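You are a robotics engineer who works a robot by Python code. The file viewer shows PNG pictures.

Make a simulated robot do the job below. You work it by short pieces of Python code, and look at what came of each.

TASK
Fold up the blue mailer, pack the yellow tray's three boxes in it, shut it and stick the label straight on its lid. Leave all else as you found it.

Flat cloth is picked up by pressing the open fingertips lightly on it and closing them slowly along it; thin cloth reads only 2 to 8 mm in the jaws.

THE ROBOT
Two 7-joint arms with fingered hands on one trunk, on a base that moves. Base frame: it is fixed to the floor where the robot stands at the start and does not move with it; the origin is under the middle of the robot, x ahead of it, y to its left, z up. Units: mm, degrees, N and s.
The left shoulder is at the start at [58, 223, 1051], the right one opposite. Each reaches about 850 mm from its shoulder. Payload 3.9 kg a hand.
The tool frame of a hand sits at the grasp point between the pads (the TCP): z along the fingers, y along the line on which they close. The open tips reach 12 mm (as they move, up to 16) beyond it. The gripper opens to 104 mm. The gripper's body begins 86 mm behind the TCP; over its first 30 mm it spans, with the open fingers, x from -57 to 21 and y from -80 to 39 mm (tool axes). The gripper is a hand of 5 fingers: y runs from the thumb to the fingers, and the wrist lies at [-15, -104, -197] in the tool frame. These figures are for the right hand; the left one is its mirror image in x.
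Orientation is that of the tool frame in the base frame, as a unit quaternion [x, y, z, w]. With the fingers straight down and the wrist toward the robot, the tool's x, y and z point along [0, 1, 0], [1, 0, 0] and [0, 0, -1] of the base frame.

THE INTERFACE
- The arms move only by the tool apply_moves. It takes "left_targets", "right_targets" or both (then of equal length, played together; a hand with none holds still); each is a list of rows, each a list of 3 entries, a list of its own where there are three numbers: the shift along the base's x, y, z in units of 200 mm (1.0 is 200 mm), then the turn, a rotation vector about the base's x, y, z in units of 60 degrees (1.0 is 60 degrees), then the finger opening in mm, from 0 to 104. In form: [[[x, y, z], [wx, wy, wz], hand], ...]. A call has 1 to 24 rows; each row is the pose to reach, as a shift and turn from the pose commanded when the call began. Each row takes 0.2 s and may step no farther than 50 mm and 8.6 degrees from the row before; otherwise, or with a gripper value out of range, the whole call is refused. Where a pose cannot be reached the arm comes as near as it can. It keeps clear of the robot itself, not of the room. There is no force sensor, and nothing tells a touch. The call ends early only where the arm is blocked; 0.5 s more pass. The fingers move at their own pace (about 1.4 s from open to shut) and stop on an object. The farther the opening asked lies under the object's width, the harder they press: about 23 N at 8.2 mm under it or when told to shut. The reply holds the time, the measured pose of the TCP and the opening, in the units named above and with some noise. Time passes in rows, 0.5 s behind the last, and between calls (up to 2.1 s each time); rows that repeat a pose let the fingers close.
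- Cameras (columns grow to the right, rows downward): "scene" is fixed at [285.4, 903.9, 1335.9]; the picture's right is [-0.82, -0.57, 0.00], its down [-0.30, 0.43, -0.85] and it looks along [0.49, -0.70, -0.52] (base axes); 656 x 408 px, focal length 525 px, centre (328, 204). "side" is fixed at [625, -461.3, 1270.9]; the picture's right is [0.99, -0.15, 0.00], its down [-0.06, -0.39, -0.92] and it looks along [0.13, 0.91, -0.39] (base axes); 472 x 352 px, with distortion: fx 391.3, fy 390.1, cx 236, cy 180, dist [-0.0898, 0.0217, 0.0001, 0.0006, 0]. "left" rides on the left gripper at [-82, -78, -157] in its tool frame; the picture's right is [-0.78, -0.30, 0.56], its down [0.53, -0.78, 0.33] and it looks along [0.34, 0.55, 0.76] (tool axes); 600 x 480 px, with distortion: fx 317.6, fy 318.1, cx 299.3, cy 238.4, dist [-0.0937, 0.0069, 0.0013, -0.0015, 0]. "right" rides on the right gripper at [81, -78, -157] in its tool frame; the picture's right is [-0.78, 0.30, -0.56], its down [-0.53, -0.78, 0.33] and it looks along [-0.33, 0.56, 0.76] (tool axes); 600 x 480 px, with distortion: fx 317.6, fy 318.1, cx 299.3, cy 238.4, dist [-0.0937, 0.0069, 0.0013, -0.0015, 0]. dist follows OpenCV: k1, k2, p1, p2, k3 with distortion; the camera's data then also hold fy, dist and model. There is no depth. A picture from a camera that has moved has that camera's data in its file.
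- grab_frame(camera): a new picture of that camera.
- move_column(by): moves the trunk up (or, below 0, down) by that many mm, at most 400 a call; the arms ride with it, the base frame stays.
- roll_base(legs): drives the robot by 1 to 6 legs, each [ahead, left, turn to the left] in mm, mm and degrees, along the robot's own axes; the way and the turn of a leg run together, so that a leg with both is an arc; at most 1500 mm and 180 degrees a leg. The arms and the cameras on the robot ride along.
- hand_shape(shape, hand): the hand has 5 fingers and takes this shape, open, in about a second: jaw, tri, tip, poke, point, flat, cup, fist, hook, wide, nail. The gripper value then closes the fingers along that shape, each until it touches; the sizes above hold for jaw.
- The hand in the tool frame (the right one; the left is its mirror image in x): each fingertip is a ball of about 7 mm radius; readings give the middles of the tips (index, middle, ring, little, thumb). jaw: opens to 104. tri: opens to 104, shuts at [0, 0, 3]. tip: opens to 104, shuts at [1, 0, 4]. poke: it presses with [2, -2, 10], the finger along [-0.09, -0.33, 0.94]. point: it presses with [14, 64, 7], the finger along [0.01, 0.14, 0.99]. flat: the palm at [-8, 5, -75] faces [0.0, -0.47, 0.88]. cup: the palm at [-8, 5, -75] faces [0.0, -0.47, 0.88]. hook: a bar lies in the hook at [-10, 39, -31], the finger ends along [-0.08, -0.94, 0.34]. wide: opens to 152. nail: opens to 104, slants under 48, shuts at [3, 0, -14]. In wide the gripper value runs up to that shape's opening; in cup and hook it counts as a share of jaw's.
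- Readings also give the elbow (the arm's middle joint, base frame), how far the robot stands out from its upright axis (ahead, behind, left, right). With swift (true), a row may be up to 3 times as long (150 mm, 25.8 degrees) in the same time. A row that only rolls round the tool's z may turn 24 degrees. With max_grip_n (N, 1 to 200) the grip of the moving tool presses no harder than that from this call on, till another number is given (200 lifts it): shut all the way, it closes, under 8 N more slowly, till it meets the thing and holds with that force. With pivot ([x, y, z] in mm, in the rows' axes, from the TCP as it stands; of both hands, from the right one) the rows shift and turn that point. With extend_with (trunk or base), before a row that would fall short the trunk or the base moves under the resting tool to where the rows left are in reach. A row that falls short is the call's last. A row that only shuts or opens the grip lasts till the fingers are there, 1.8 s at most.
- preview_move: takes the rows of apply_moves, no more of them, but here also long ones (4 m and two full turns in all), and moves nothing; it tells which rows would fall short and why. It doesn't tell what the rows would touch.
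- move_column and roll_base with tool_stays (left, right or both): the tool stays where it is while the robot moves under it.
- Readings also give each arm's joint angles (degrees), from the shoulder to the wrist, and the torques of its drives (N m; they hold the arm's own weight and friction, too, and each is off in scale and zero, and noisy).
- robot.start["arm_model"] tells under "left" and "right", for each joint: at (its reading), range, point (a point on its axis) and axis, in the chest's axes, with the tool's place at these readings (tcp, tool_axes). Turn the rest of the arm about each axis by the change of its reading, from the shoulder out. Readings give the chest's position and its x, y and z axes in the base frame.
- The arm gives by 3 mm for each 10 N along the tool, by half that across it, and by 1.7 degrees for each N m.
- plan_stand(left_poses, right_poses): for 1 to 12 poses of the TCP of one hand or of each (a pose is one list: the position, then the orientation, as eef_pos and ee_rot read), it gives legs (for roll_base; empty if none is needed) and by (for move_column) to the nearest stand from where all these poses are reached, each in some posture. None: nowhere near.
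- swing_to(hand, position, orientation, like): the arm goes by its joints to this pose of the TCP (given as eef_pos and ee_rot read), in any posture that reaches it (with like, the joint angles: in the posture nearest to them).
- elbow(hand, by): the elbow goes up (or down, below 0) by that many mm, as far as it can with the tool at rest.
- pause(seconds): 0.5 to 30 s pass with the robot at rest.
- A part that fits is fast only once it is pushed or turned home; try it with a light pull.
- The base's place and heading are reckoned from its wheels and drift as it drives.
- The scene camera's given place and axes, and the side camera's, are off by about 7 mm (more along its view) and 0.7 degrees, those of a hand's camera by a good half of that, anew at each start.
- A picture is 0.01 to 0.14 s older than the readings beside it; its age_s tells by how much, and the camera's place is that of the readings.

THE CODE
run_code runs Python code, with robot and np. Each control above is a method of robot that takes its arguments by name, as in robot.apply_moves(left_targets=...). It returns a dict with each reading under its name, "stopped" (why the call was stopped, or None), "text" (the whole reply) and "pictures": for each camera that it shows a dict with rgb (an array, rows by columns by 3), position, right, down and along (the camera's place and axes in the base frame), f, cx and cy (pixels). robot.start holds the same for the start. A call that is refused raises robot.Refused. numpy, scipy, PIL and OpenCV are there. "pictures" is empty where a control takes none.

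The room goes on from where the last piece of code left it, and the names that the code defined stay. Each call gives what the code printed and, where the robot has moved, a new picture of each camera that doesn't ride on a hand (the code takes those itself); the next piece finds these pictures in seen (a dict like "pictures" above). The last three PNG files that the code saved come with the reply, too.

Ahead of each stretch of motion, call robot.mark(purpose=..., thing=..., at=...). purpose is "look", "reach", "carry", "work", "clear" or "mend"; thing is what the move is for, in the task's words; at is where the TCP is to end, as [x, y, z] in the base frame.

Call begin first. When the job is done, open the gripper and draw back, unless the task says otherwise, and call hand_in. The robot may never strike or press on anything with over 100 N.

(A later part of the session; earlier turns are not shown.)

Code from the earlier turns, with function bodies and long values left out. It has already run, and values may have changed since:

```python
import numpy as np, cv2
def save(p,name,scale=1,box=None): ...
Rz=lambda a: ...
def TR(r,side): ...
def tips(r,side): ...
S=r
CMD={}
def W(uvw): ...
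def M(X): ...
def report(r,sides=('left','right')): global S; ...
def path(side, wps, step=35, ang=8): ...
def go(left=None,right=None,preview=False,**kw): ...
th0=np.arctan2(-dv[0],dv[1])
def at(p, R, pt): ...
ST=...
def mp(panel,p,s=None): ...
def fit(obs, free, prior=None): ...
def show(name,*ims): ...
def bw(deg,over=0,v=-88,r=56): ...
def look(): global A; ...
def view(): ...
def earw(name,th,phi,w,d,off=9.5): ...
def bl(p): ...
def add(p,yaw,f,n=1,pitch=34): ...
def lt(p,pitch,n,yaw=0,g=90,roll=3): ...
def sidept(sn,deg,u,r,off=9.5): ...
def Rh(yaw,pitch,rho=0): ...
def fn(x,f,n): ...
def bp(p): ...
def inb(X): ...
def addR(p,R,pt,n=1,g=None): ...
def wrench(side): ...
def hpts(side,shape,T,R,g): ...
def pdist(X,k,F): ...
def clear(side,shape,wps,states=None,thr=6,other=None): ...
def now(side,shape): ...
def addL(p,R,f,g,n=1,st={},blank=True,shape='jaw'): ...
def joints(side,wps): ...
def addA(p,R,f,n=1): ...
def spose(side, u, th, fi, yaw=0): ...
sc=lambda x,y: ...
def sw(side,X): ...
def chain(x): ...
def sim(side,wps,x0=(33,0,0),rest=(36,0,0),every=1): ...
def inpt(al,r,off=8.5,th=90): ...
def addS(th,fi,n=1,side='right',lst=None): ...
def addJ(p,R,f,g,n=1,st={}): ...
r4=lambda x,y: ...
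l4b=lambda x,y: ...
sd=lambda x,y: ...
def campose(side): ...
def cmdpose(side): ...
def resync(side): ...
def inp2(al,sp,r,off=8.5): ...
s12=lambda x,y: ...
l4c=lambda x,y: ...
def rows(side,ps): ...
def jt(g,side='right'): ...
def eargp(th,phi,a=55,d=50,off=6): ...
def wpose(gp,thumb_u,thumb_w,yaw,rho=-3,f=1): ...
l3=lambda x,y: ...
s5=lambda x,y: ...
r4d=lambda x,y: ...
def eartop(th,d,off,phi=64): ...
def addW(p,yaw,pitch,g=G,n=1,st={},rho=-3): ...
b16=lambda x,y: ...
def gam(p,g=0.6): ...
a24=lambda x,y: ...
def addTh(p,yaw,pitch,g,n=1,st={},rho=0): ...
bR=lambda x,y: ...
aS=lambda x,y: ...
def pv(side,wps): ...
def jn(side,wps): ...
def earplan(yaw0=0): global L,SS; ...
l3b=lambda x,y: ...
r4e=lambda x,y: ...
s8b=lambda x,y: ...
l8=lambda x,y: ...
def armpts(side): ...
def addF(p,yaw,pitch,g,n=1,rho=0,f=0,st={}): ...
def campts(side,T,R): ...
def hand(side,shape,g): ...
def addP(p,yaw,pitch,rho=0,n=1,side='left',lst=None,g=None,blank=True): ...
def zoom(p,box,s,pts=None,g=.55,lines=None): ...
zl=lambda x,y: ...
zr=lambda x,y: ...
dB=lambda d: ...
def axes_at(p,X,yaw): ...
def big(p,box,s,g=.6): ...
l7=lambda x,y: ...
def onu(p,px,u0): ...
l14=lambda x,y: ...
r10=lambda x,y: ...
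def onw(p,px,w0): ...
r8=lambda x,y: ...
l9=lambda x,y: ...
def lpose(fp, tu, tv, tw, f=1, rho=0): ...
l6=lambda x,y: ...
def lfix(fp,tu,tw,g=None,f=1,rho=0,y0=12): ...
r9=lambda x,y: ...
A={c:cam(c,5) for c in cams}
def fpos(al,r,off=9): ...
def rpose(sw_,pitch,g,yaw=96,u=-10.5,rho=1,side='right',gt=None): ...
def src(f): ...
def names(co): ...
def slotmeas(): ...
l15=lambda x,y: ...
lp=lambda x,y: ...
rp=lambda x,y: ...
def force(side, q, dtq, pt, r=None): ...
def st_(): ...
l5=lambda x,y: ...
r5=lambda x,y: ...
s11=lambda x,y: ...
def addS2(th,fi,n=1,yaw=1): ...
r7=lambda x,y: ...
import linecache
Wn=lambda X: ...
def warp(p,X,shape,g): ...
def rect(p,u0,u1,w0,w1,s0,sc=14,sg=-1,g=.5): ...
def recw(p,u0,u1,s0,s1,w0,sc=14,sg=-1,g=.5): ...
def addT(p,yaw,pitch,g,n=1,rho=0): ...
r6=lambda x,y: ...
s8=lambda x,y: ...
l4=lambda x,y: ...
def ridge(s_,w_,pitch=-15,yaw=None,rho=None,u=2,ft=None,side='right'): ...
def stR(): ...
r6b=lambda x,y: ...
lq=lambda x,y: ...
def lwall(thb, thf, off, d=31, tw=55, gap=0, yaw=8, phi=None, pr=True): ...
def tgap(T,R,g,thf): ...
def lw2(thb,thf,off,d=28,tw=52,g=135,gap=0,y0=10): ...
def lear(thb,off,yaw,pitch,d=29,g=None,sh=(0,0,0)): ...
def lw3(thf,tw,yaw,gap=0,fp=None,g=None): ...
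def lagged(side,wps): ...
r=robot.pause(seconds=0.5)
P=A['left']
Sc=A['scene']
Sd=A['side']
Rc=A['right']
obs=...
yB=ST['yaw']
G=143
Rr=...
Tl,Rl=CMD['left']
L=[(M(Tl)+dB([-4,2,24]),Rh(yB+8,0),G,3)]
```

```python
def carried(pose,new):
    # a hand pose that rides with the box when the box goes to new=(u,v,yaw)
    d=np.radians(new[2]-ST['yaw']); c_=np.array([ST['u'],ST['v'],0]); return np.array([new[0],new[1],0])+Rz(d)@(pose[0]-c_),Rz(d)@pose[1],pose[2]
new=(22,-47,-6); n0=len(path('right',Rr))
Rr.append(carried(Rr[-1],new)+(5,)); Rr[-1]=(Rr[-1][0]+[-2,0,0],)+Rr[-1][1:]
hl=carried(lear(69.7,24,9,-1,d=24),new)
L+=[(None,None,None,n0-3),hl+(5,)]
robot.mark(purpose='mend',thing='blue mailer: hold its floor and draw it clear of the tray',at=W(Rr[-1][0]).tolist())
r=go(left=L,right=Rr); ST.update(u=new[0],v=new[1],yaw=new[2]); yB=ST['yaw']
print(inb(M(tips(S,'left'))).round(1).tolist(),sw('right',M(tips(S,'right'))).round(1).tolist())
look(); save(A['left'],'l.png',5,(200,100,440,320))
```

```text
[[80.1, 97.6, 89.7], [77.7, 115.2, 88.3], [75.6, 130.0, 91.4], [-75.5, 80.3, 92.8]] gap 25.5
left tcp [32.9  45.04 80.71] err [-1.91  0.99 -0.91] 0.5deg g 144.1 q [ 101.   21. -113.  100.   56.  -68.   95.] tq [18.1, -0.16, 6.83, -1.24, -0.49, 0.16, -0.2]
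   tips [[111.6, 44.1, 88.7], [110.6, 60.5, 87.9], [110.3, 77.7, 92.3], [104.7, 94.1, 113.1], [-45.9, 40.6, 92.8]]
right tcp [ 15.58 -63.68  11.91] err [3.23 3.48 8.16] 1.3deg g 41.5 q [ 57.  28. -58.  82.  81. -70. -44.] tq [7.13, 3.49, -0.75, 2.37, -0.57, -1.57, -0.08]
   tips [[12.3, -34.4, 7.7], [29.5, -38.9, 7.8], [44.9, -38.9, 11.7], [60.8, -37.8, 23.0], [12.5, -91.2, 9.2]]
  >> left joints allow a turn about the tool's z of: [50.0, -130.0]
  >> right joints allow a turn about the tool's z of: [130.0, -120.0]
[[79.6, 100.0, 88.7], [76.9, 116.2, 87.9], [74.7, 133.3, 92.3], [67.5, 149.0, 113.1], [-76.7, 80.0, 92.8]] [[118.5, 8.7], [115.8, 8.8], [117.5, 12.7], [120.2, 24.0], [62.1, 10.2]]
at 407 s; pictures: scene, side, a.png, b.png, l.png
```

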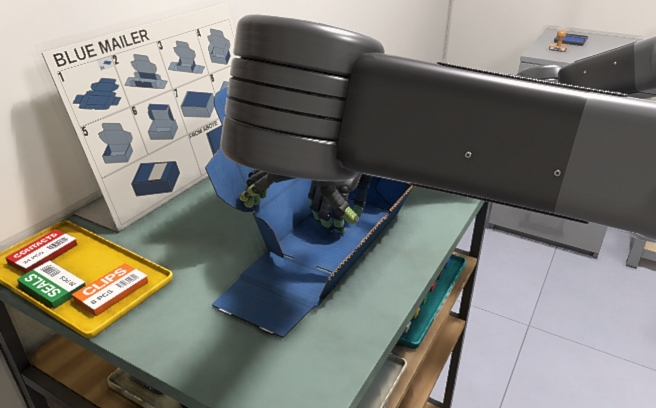

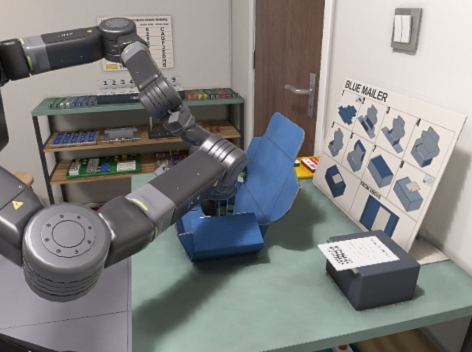

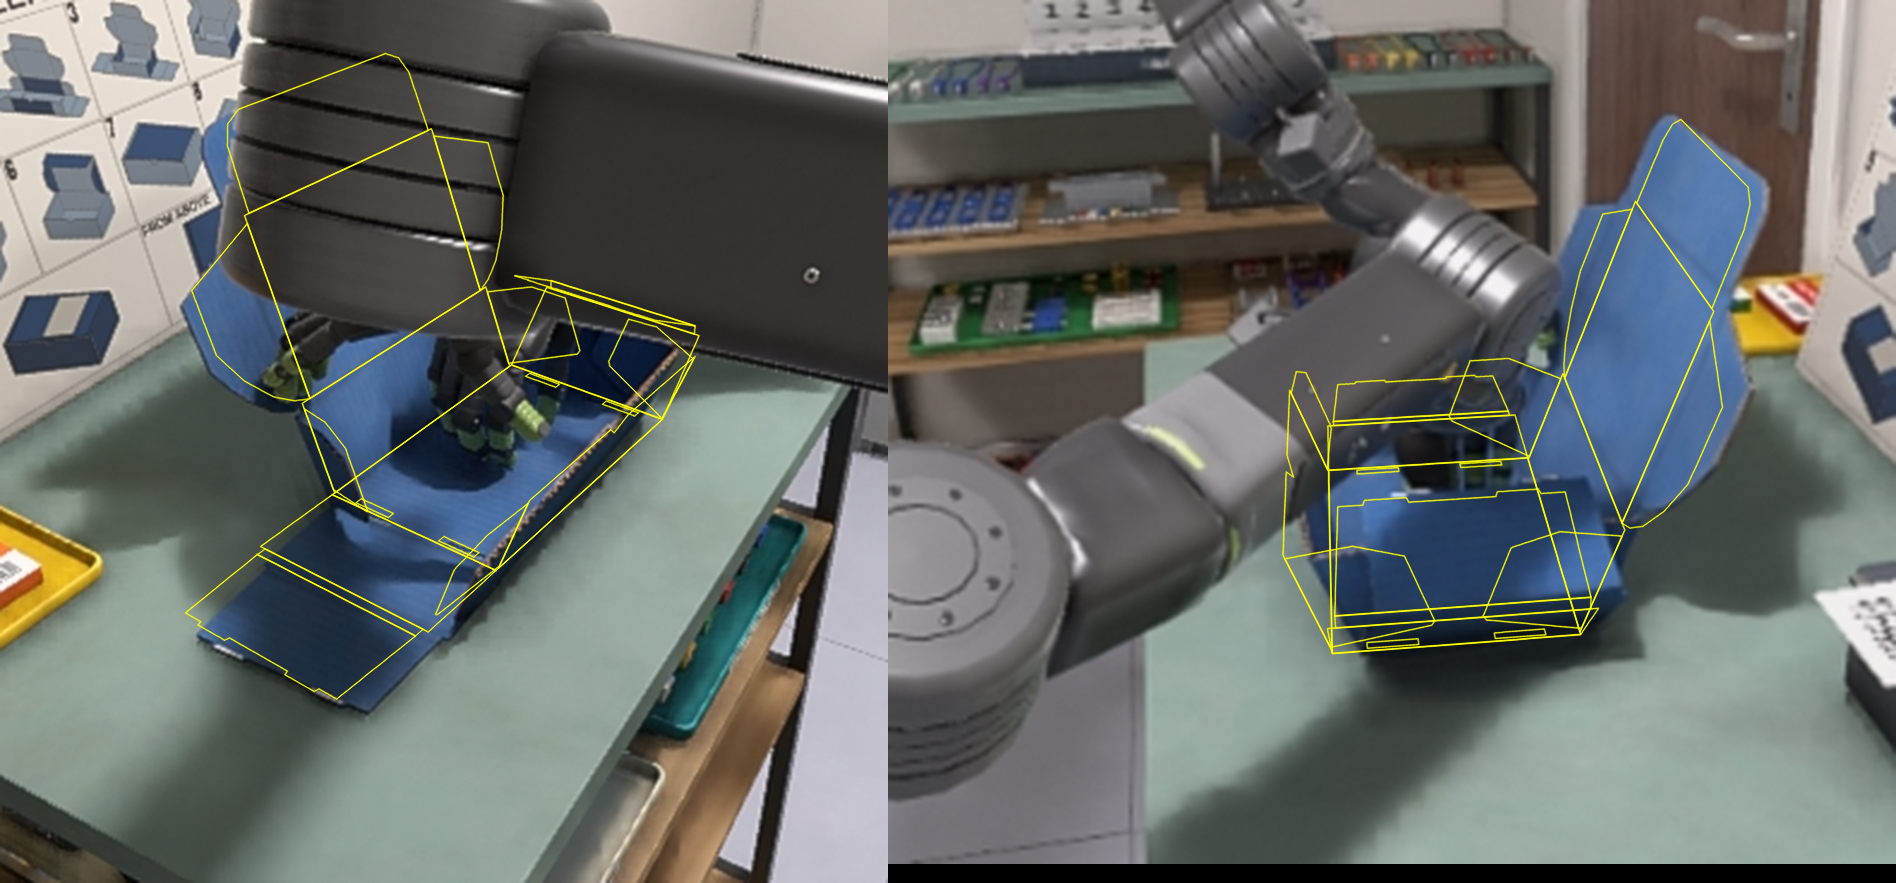

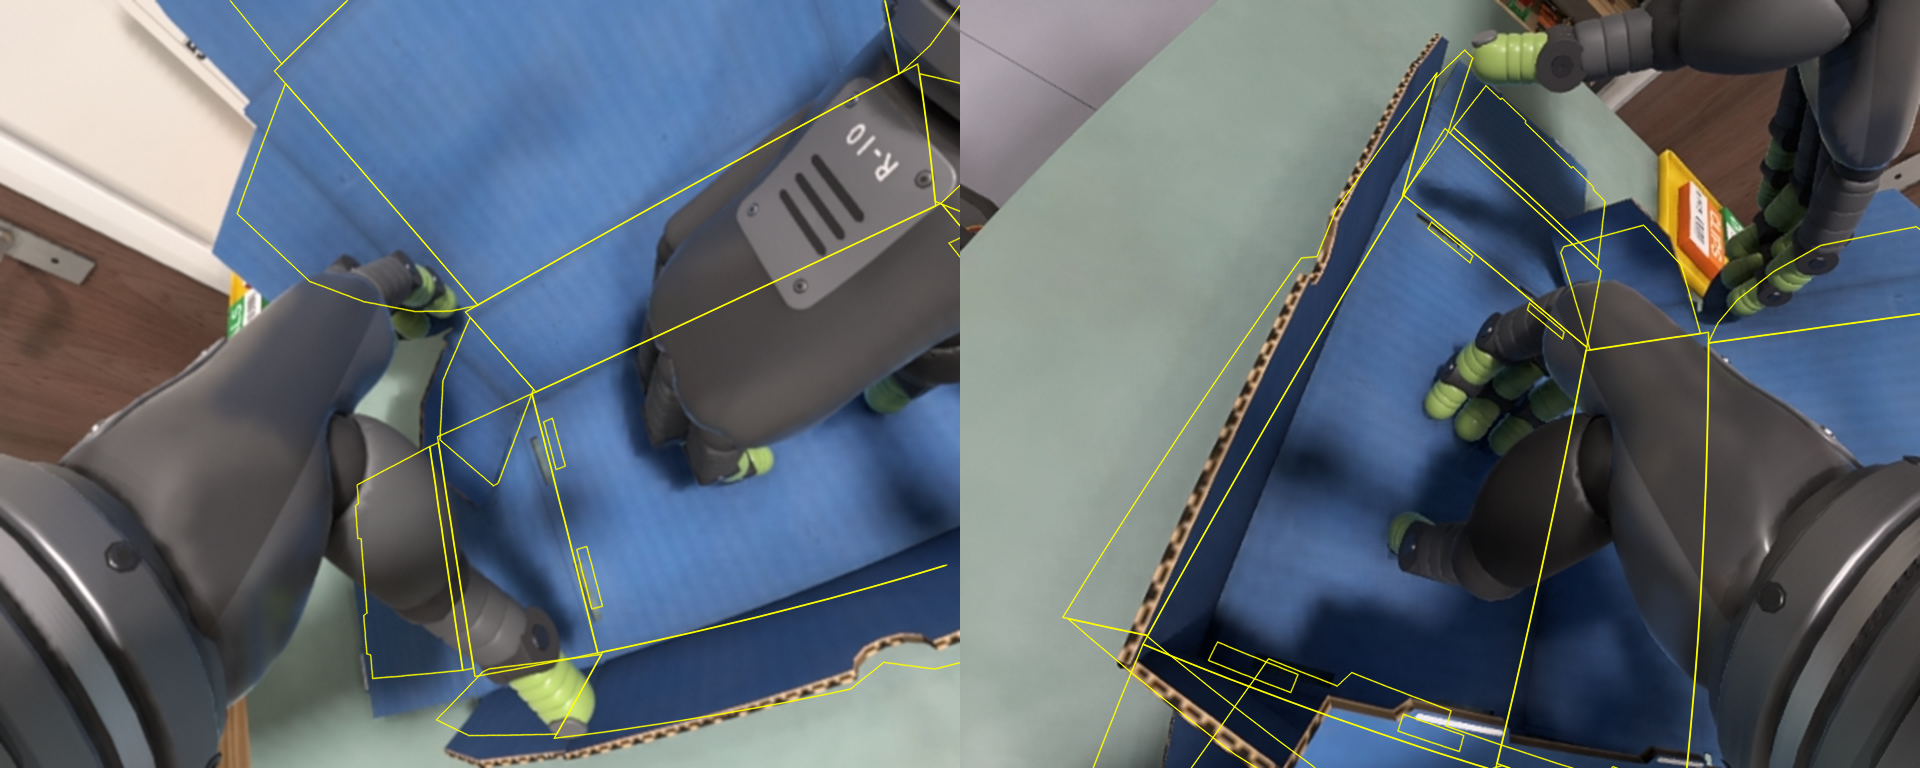

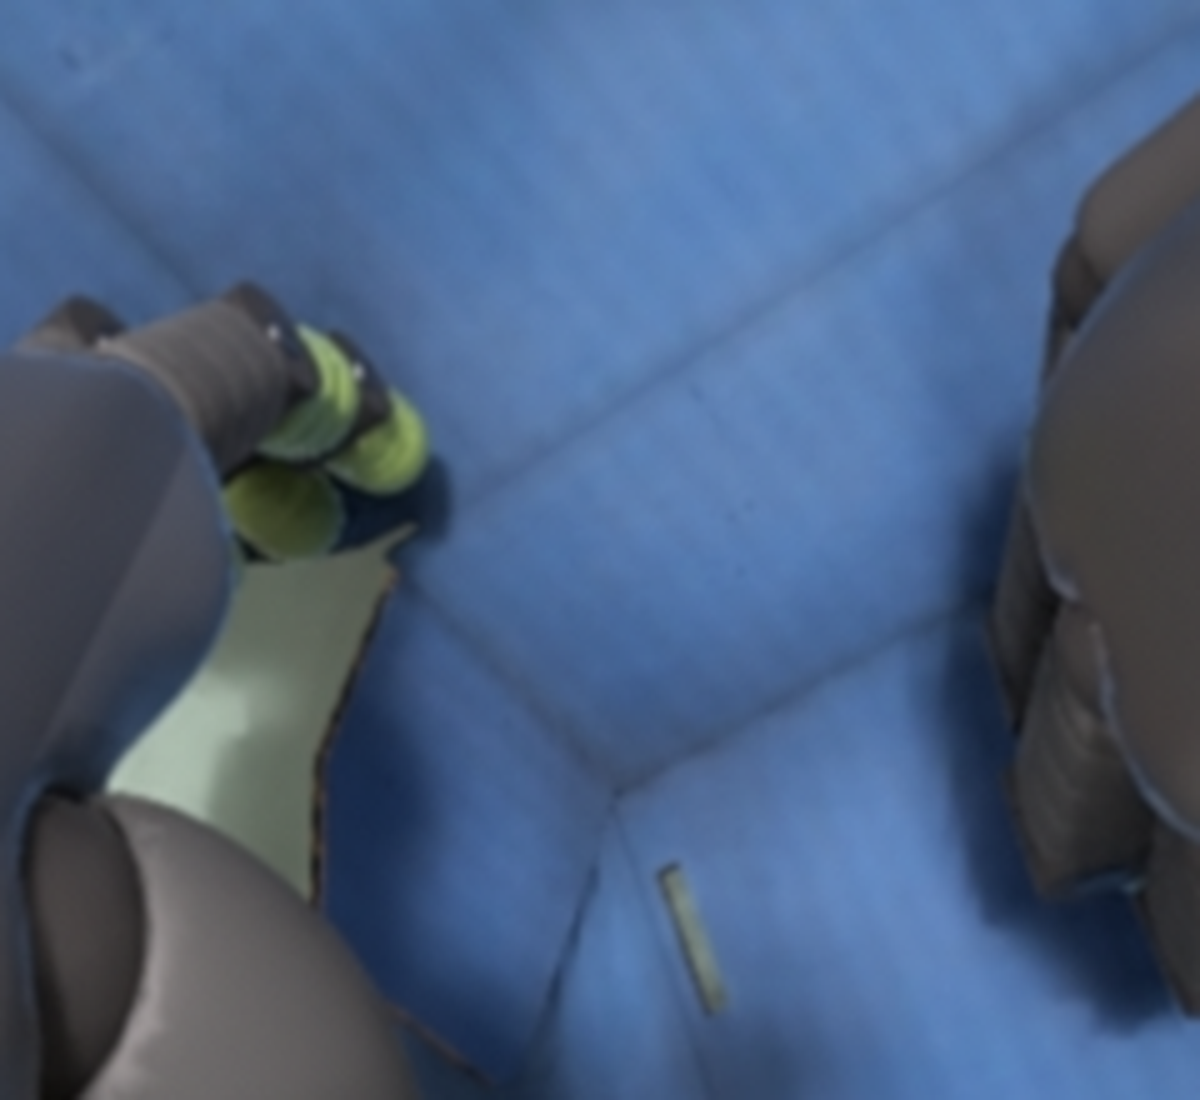

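```python
P=A['left']; Sc=A['scene']; Sd=A['side']; Rc=A['right']
ST.update(u=25,v=-40,yaw=0)
obs=[(P,l5(392,575),'earLB',(131.5,104.5,-1)),(P,l5(322,765),'earLB',(129.5,142.5,-1)),(P,l5(497,1088),'earLB',(73,166.7,-1)),
(P,l5(617,797),'base',(67,106)),(P,l5(668,868),'base',(49,102)),(P,l5(715,1012),'base',(21,102)),(P,l5(417,524),'back',(135.5,97)),(P,b16(212,249),'dustL',(236,155.3)),(P,b16(374,717),'inL',(-60,248)),(P,b16(858,672),'front',(-134,11,-1)),
(Rc,bR(1123,663),'front',(-134,-104.5,-1)),(Rc,bR(1420,215),'base',(-49,102)),(Rc,bR(1330,699),'inR',(-60,-248,-1)),(Rc,bR(1418,716),'inR',(-46,-251,-1)),(Sc,a24(198,635),'inL',(60,248)),(Sc,a24(366,712),'inL',(-60,248)),(Sc,a24(181,301),'dustL',(236,155.3)),(Sd,aS(1628,594),'outR',(68,-176,-1)),(Sd,aS(1585,478),'inR',(60,-248,-1)),(Sd,aS(1754,388),'dustR',(236,-155.3,-1))]
fit(obs,['u','v','yaw','front','back','earLB','lid','inR','outR']); yB=ST['yaw']
print(inb(M(tips(S,'left'))).round(1).tolist()); print(sw('right',M(tips(S,'right'))).round(1).tolist(),inb(M(tips(S,'right')))[:,0])
view()
```

```text
{'u': 25.6, 'v': -41.7, 'yaw': -0.5, 'front': 71.4, 'back': 69.4, 'earLB': 62.8, 'lid': -1.1, 'inR': 61.5, 'outR': 43.8} res [[2.2, -1.6], [0.0, 0.6], [0.1, -0.5], [1.2, -0.8], [0.7, 0.2], [1.5, 0.5], [2.2, 0.4], [1.2, 1.0], [2.0, -0.5], [0.1, 3.4], [2.0, -1.2], [-0.2, 0.4], [3.4, 5.7], [-1.7, -4.2], [-0.5, 0.5], [0.0, 0.5], [0.1, 2.4], [0.0, 0.7], [0.0, 0.0], [-0.3, 0.8]]
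[[85.2, 86.6, 88.7], [84.1, 102.9, 87.9], [83.6, 120.2, 92.3], [77.9, 136.5, 113.1], [-72.2, 81.7, 92.8]]
[[114.1, 8.7], [109.8, 8.8], [110.0, 12.7], [111.1, 24.0], [57.4, 10.2]] [-13.32   3.95  19.31  35.22 -12.56]
at 407 s; pictures: a.png, b.png
```

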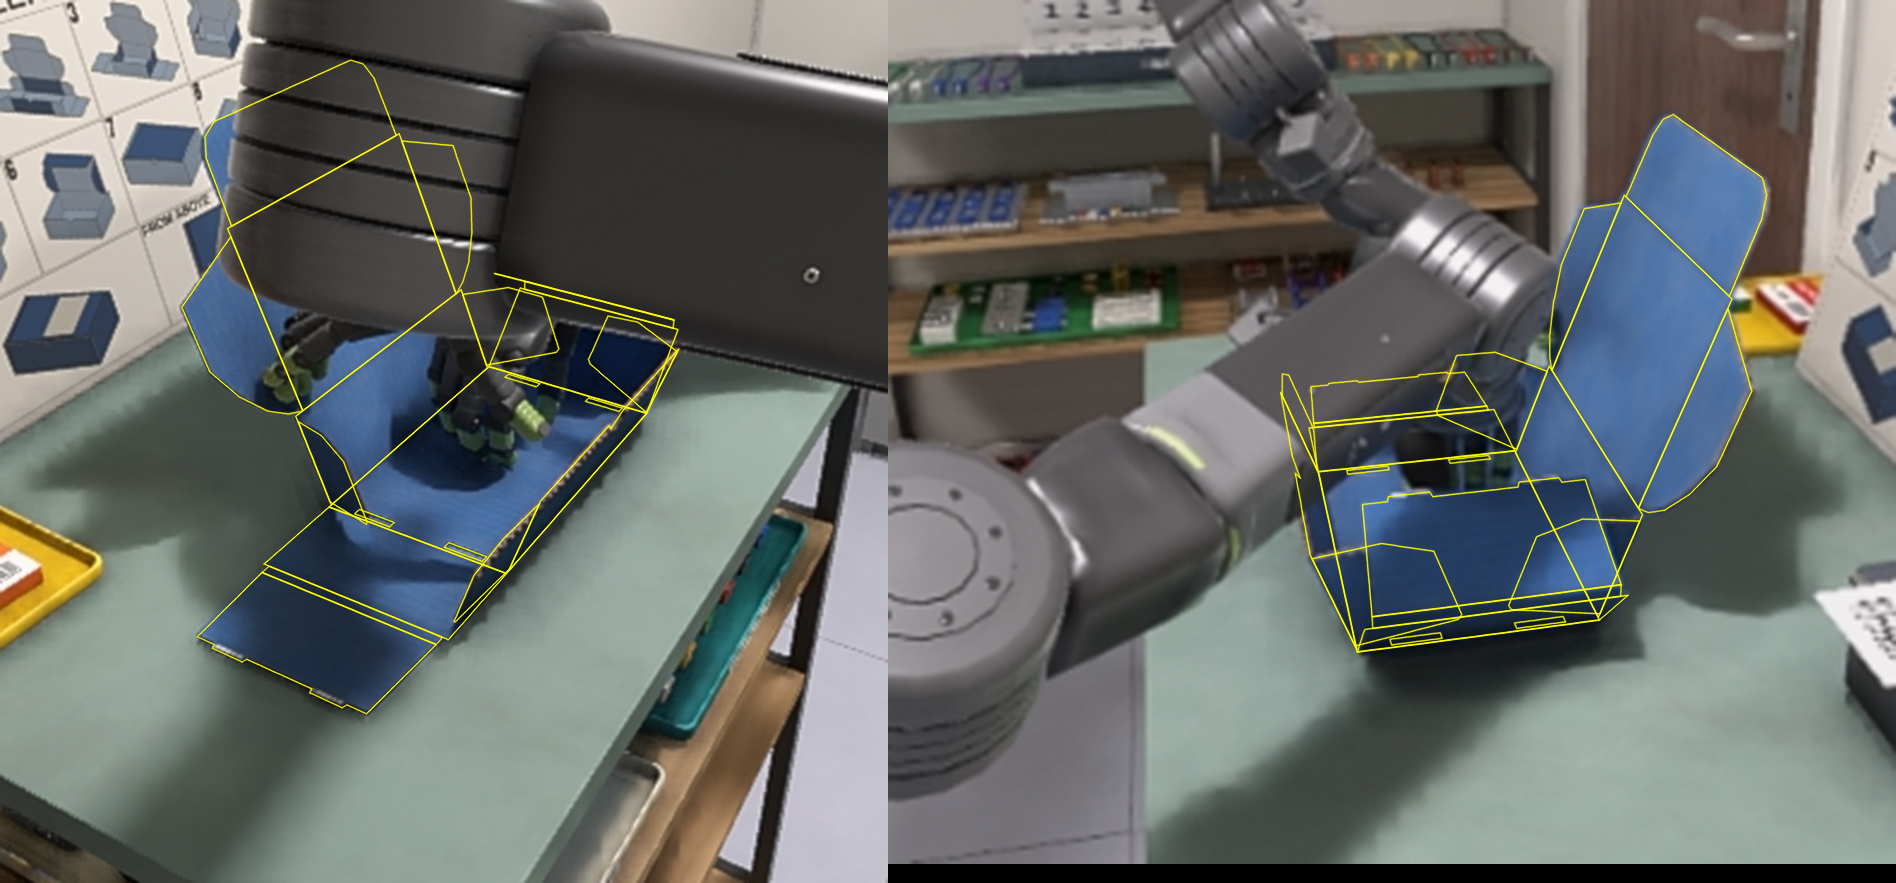

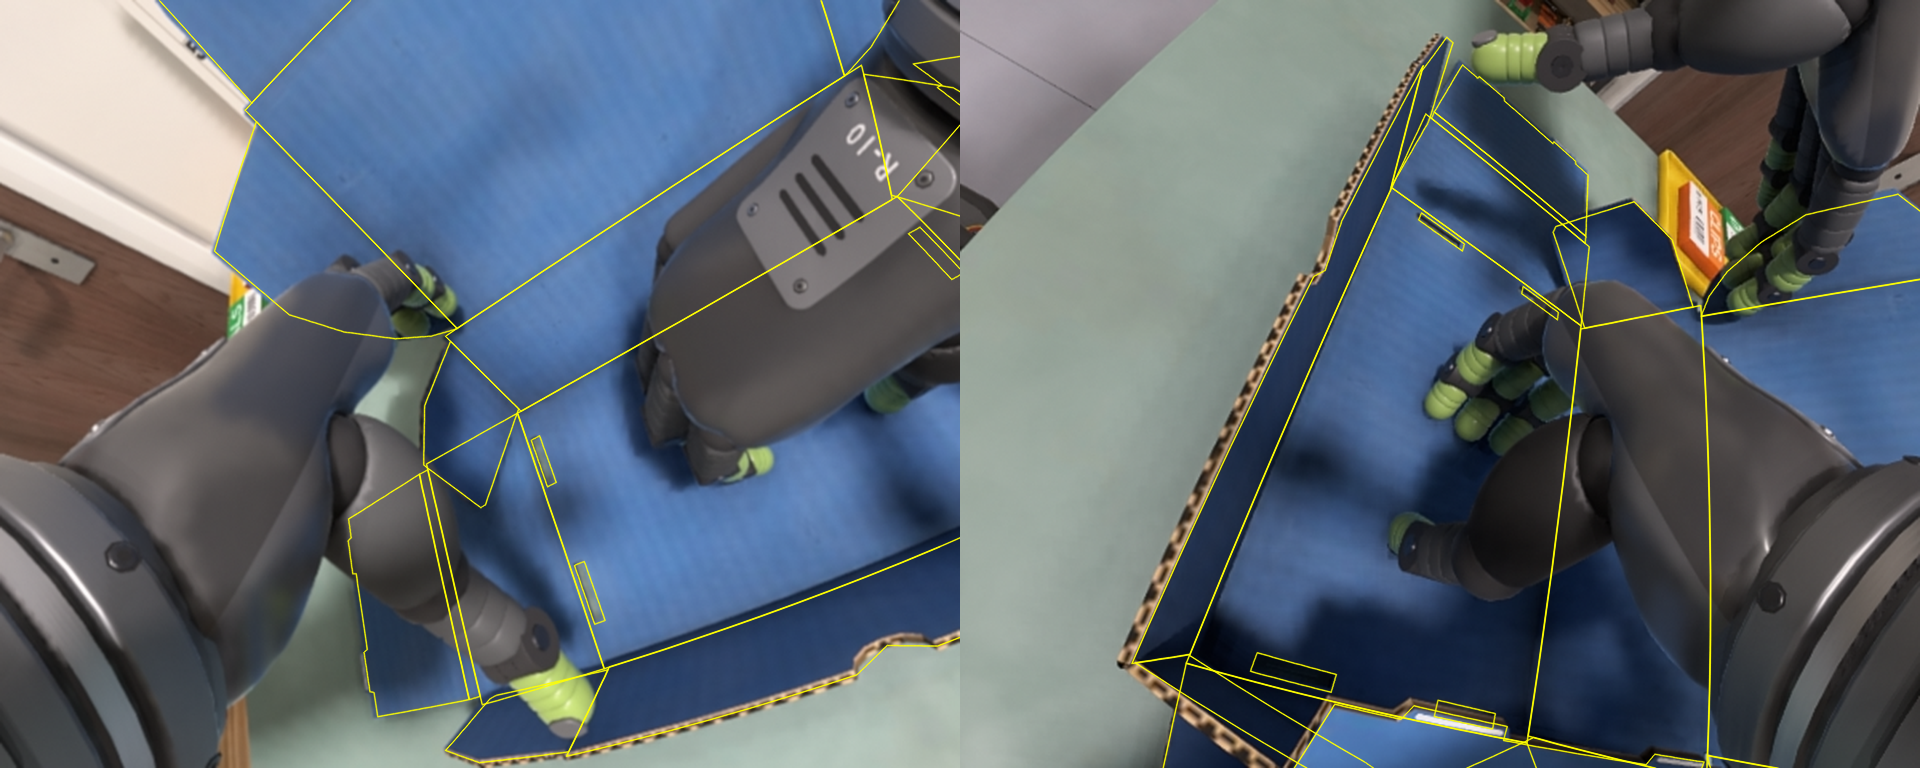

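```python
sh=np.array([1,0,0.]); D_=27
L=[lear(69.4,13,6,-1,D_,sh=sh)+(2,),lear(69.4,0,6,-1,D_,sh=sh)+(2,),lear(75,-1,6,-2,D_,sh=sh)+(1,),lear(81,-1.5,6,-1,D_,sh=sh)+(1,),lear(85,-2,6,3,D_,sh=sh)+(1,),lear(85.5,-2,7,7,D_,sh=sh)+(1,),
   lear(85.5,-2,15,7.5,D_,sh=sh)+(1,),lear(85.5,-2,21,7,D_,sh=sh)+(1,),lear(85.5,-2,26,6.5,D_,sh=sh)+(2,)]
print([round(tgap(*l[:3],f_),1) for l,f_ in zip(L[-3:],(76,82,87))])
clear('left','jaw',L,None,thr=12,other=armpts('right'))
robot.mark(purpose='work',thing='blue mailer: hold the front and back walls upright',at=W(L[-1][0]).tolist())
r=go(left=L); print(inb(M(tips(S,'left'))).round(1).tolist(),S['left_fingertips'])
ST.update(front=85,back=88); look(); save(A['left'],'l.png',5,(200,100,440,320))
```

```text
[[74.8, 100.0, 79.9], [73.4, 117.7, 78.6], [72.0, 132.6, 81.6], [-81.5, 90.9, 83.1]] gap 13.5
[[70.2, 100.0, 67.7], [68.8, 117.7, 66.4], [67.4, 132.6, 69.5], [-86.1, 90.9, 70.9]] gap 0.5
[[63.5, 100.0, 66.4], [62.0, 117.7, 65.1], [60.7, 132.6, 68.2], [-92.7, 90.9, 72.3]] gap 1.5
[[56.7, 100.0, 64.9], [55.2, 117.7, 63.5], [53.8, 132.6, 66.6], [-99.7, 90.9, 68.0]] gap 2.3
[[52.1, 100.0, 63.2], [50.8, 117.7, 61.9], [49.2, 132.6, 65.0], [-104.1, 90.9, 55.4]] gap 1.2
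[[51.8, 100.0, 63.0], [50.2, 117.7, 61.7], [48.2, 132.6, 64.8], [-103.3, 88.3, 44.4]] gap -2.1
[[54.2, 100.4, 63.0], [50.2, 117.7, 61.7], [46.1, 132.1, 64.8], [-97.5, 67.3, 43.0]] gap -6.8
[[56.0, 100.9, 63.0], [50.2, 117.7, 61.7], [44.7, 131.6, 64.8], [-91.6, 52.0, 44.4]] gap -17.2
[[57.5, 101.5, 63.0], [50.2, 117.7, 61.7], [43.5, 131.1, 64.8], [-85.5, 39.9, 45.7]] gap -22.9
[np.float64(-3.7), np.float64(-3.0), np.float64(-3.2)]
0 wp 0 {'lid': (9.5, 'i2'), 'dustL': (9.8, 'm2')}
1 wp 0 {'earLB': (5.3, 'm2')}
2 wp 1 {'front': (7.5, 't2'), 'earLB': (-1.2, 'm2')}
3 wp 1 {'front': (1.0, 't2'), 'earLB': (-7.4, 'm2'), 'earLF': (9.3, 't2')}
4 wp 2 {'front': (0.8, 't2'), 'earLF': (9.4, 't2'), 'earLB': (-7.6, 'm2')}
5 wp 3 {'front': (1.5, 't2'), 'earLF': (10.0, 't2'), 'earLB': (-4.9, 'm2')}
6 wp 4 {'front': (1.7, 't2'), 'earLF': (9.3, 't2'), 'earLB': (-2.6, 'm2')}
7 wp 5 {'front': (-1.6, 't2'), 'earLF': (8.8, 't2'), 'earLB': (-2.9, 'r2')}
8 wp 6 {'front': (-6.3, 't2'), 'earLB': (-4.2, 'r2')}
9 wp 7 {'front': (-9.4, 't2'), 'earLB': (-5.2, 'r2')}
10 wp 8 {'front': (-9.1, 't2'), 'earLB': (-5.7, 'r2')}
11 wp 8 {'front': (-8.8, 't2'), 'earLB': (-6.2, 'r2')}
left tcp [10.12 33.34 45.21] err [-3.26  0.56  0.22] 0.5deg g 143.9 q [  94.   12. -113.  100.   48.  -88.  122.] tq [18.3, 0.06, 6.9, -1.48, -1.07, -0.2, 0.06]
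   tips [[81.3, 58.9, 63.2], [76.0, 76.5, 64.4], [67.7, 91.6, 66.9], [54.1, 103.6, 86.9], [-62.2, -0.5, 47.0]]
right tcp [ 14.86 -63.82  11.11] err [2.51 3.34 7.36] 1.3deg g 41.5 q [ 57.  28. -58.  82.  82. -70. -44.] tq [7.65, 3.91, -0.2, 2.48, -0.48, -1.62, -0.04]
   tips [[10.6, -36.2, 6.7], [29.0, -39.2, 7.0], [44.4, -39.2, 10.9], [60.3, -38.3, 22.3], [11.6, -91.3, 8.4]]
  >> left joints allow a turn about the tool's z of: [80.0, -80.0]
[[54.8, 101.1, 63.2], [49.4, 118.6, 64.4], [41.0, 133.7, 66.9], [27.2, 145.6, 86.9], [-88.1, 40.4, 47.0]] [[-7.3, 76.8, -9.6], [10.8, 79.6, -10.6], [28.0, 78.9, -13.3], [44.6, 73.9, -34.1], [0.2, -79.2, -10.5]]
at 410 s; pictures: scene, side, a.png, b.png, l.png
```

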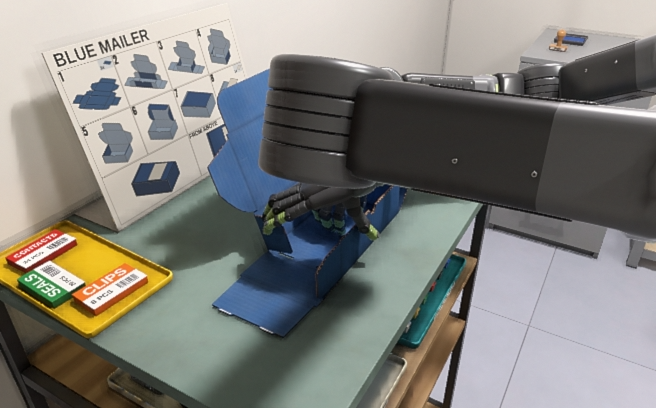

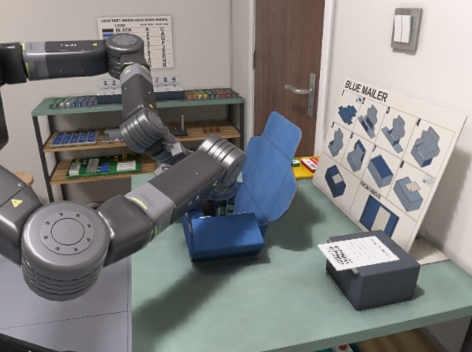

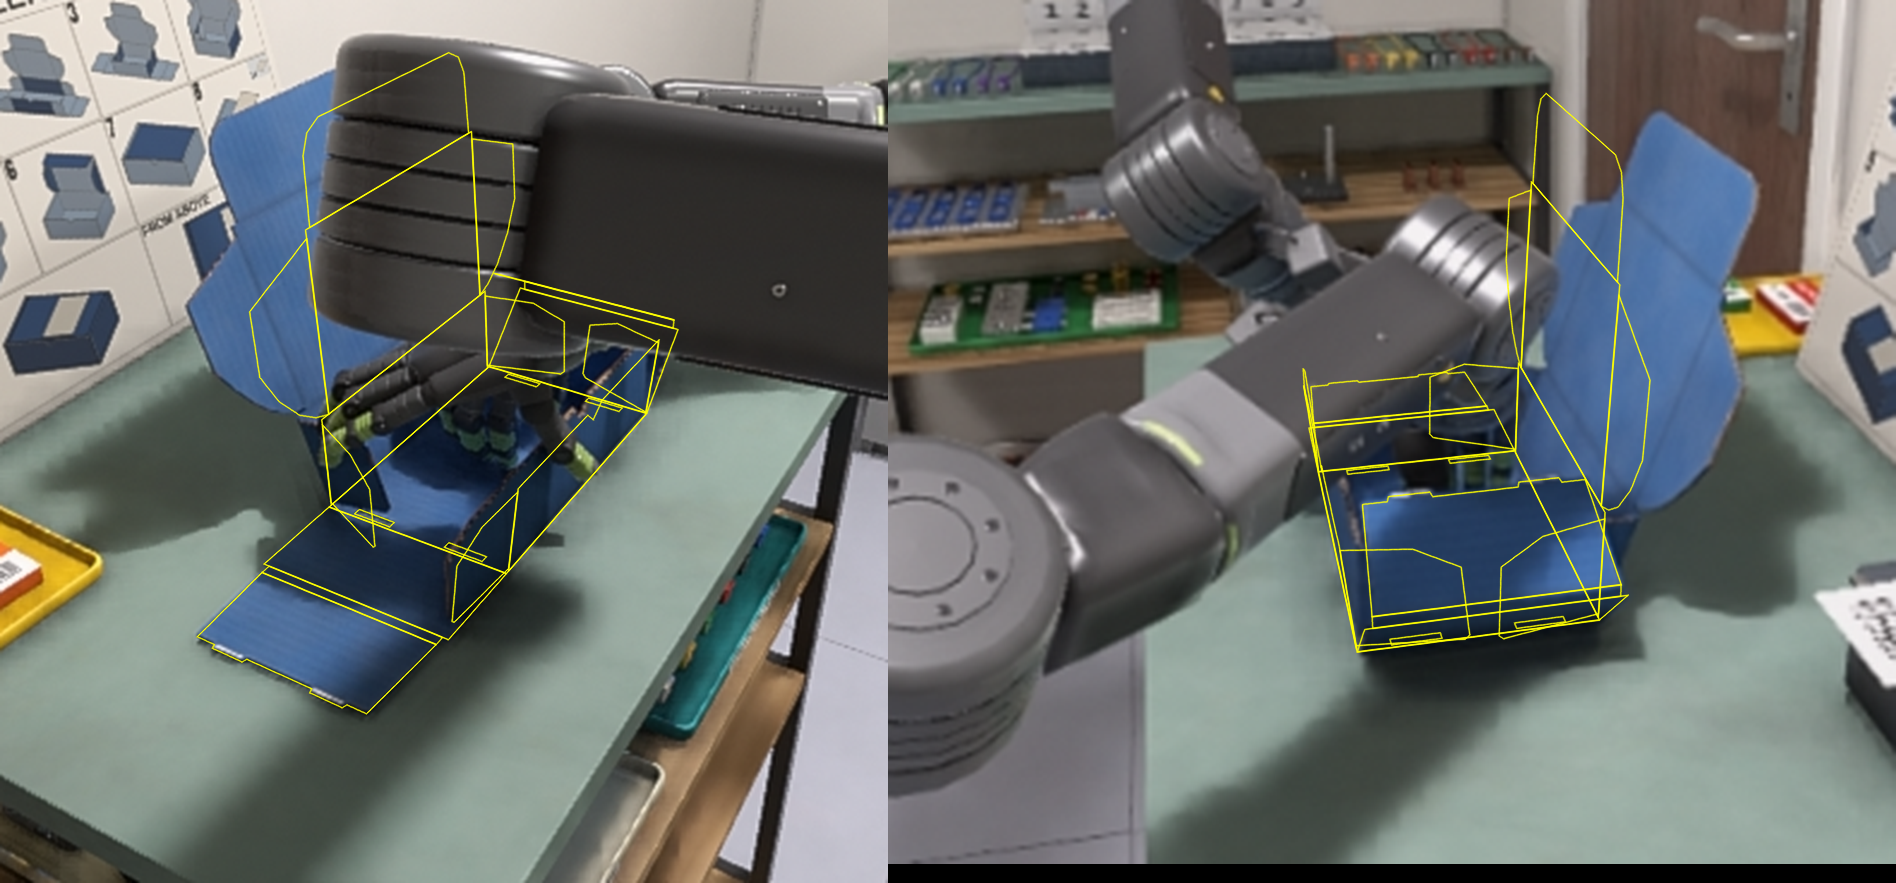

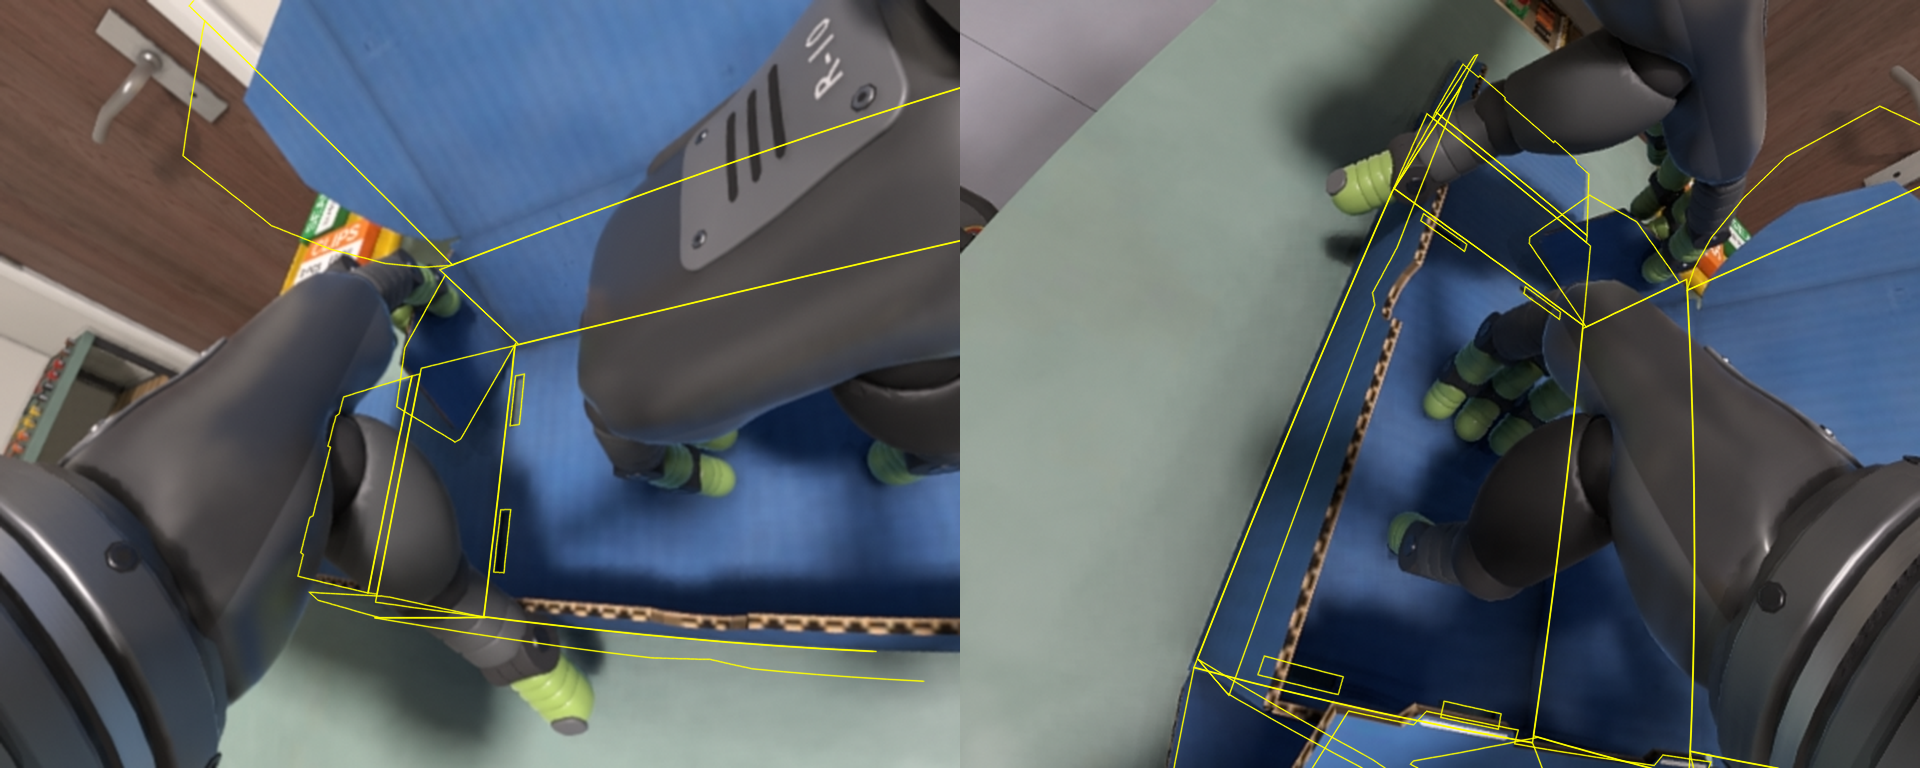

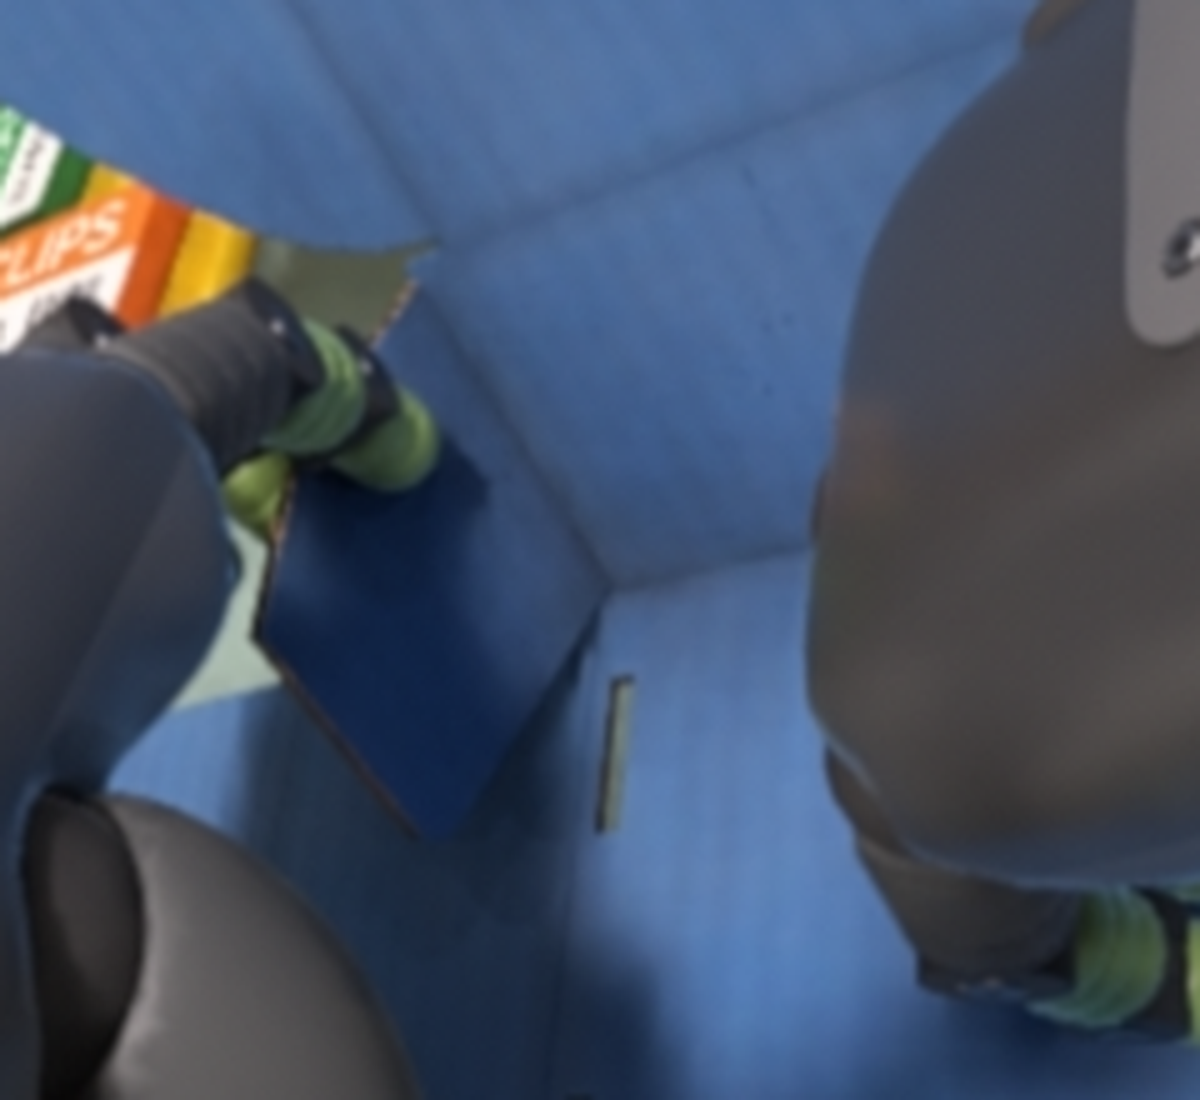

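```python
P=A['left']; Sc=A['scene']; Sd=A['side']; Rc=A['right']; ST.update(front=91,back=72,earLB=80)
obs=[(P,l5(415,283),'earLB',(131.5,104.5,-1)),(P,l5(256,637),'earLB',(116.5,166.7,-1)),(P,l5(420,836),'earLB',(73,166.7,-1)),(P,l5(440,243),'back',(135.5,97)),(P,b16(245,100),'dustL',(236,155.3)),
(Rc,bR(1270,707),'front',(-134,-104.5,-1)),(Rc,bR(1398,322),'front',(-134,-11,-1)),(P,b16(750,621),'front',(-134,-11,-1)),(Sc,a24(187,305),'dustL',(236,155.3)),(Sc,a24(448,560),'earLF',(-116.5,166.7,-1))]
fit(obs,['front','back','earLB','lid'])
Tl,Rl=TR(S,'left'); ftl=np.array(S['left_fingertips']); print('gap',tgap(M(Tl+Rl@(ftl[4]-jt(143,'left')[4])),Rl,143,ST['front']), (ftl-jt(143,'left')).round(1).tolist())
def lv(fp,yaw,pitch,g=None,rho=0):
    g=g or G; R=Rh(yB+yaw,pitch,rho); t=jt(g,'left'); T=at(bp(fp),R,(t[0]+t[1])/2); print(inb(T+t@(Rz(th0).T@R).T)[[0,1,2,4]].round(1).tolist(),'gap88 %.1f'%tgap(T,R,g,88)); return T,R,g
G=148
for rho in(-4,4): lv([68,116,82],16,12.5,rho=rho)
```

```text
{'front': 93.4, 'back': 71.7, 'earLB': 77.4, 'lid': -1.5} res [[0.6, -0.8], [-0.6, 0.7], [0.6, 0.7], [1.4, -0.5], [-0.5, -1.7], [1.5, -0.9], [2.1, -1.1], [-0.5, 2.4], [0.4, 0.4], [-0.3, 1.2]]
gap 6.752881603468207 [[-0.9, 0.1, -0.2], [-0.5, 2.5, -2.5], [1.7, 1.6, -2.1], [0.3, 1.7, -3.1], [-0.6, 0.6, -0.7]]
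[[70.1, 107.4, 83.2], [65.9, 124.6, 80.8], [61.3, 138.8, 82.6], [-82.7, 68.8, 48.2]] gap88 -2.8
[[70.1, 107.3, 82.0], [65.9, 124.7, 82.0], [61.3, 138.5, 85.9], [-84.0, 73.3, 48.0]] gap88 -2.3
at 410 s; pictures: none, as the robot has not moved
```

```python
L=[lv([52,111,82],26,9.6,143,4)+(2,),lv([68,115,83],17,9,148,4)+(3,)]
robot.mark(purpose='mend',thing='blue mailer: fingers back onto the left back ear',at=W(L[-1][0]).tolist())
r=go(left=L); print(inb(M(tips(S,'left'))).round(1).tolist(),S['left_fingertips'])
ST.update(front=88,back=70,earLB=66); look(); save(A['left'],'l.png',5,(200,100,440,320))
```

```text
[[55.6, 102.9, 82.0], [48.4, 119.1, 82.0], [41.6, 132.2, 86.1], [-87.1, 43.3, 56.9]] gap88 3.4
[[70.3, 106.3, 83.0], [65.7, 123.7, 83.0], [61.1, 137.4, 86.9], [-84.8, 68.5, 58.7]] gap88 1.0
left tcp [19.24 49.62 61.01] err [-2.24 -0.6   1.51] 0.3deg g 148.9 q [  97.   15. -115.  103.   46.  -85.  114.] tq [17.76, 0.12, 5.94, -1.08, -0.77, -0.6, -0.13]
   tips [[95.9, 64.4, 86.1], [92.4, 81.3, 84.7], [86.7, 97.0, 89.3], [72.7, 108.8, 108.0], [-60.8, 25.1, 62.7]]
right tcp [ 14.8  -63.41  12.41] err [2.45 3.75 8.66] 1.4deg g 40.5 q [ 57.  28. -58.  82.  82. -70. -44.] tq [6.88, 4.08, -0.54, 1.77, -0.87, -1.34, -0.13]
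   tips [[11.6, -35.8, 7.3], [28.9, -38.7, 8.4], [44.3, -38.8, 12.2], [60.2, -37.9, 23.6], [11.6, -90.9, 9.6]]
  >> left joints allow a turn about the tool's z of: [70.0, -90.0]
[[69.4, 106.7, 86.1], [65.7, 123.5, 84.7], [59.9, 139.3, 89.3], [45.8, 150.9, 108.0], [-87.0, 66.0, 62.7]] [[-6.1, 80.7, -13.3], [11.0, 81.7, -10.6], [28.0, 81.3, -14.2], [44.5, 74.1, -33.2], [-0.5, -82.5, -14.5]]
at 412 s; pictures: scene, side, a.png, b.png, l.png
```

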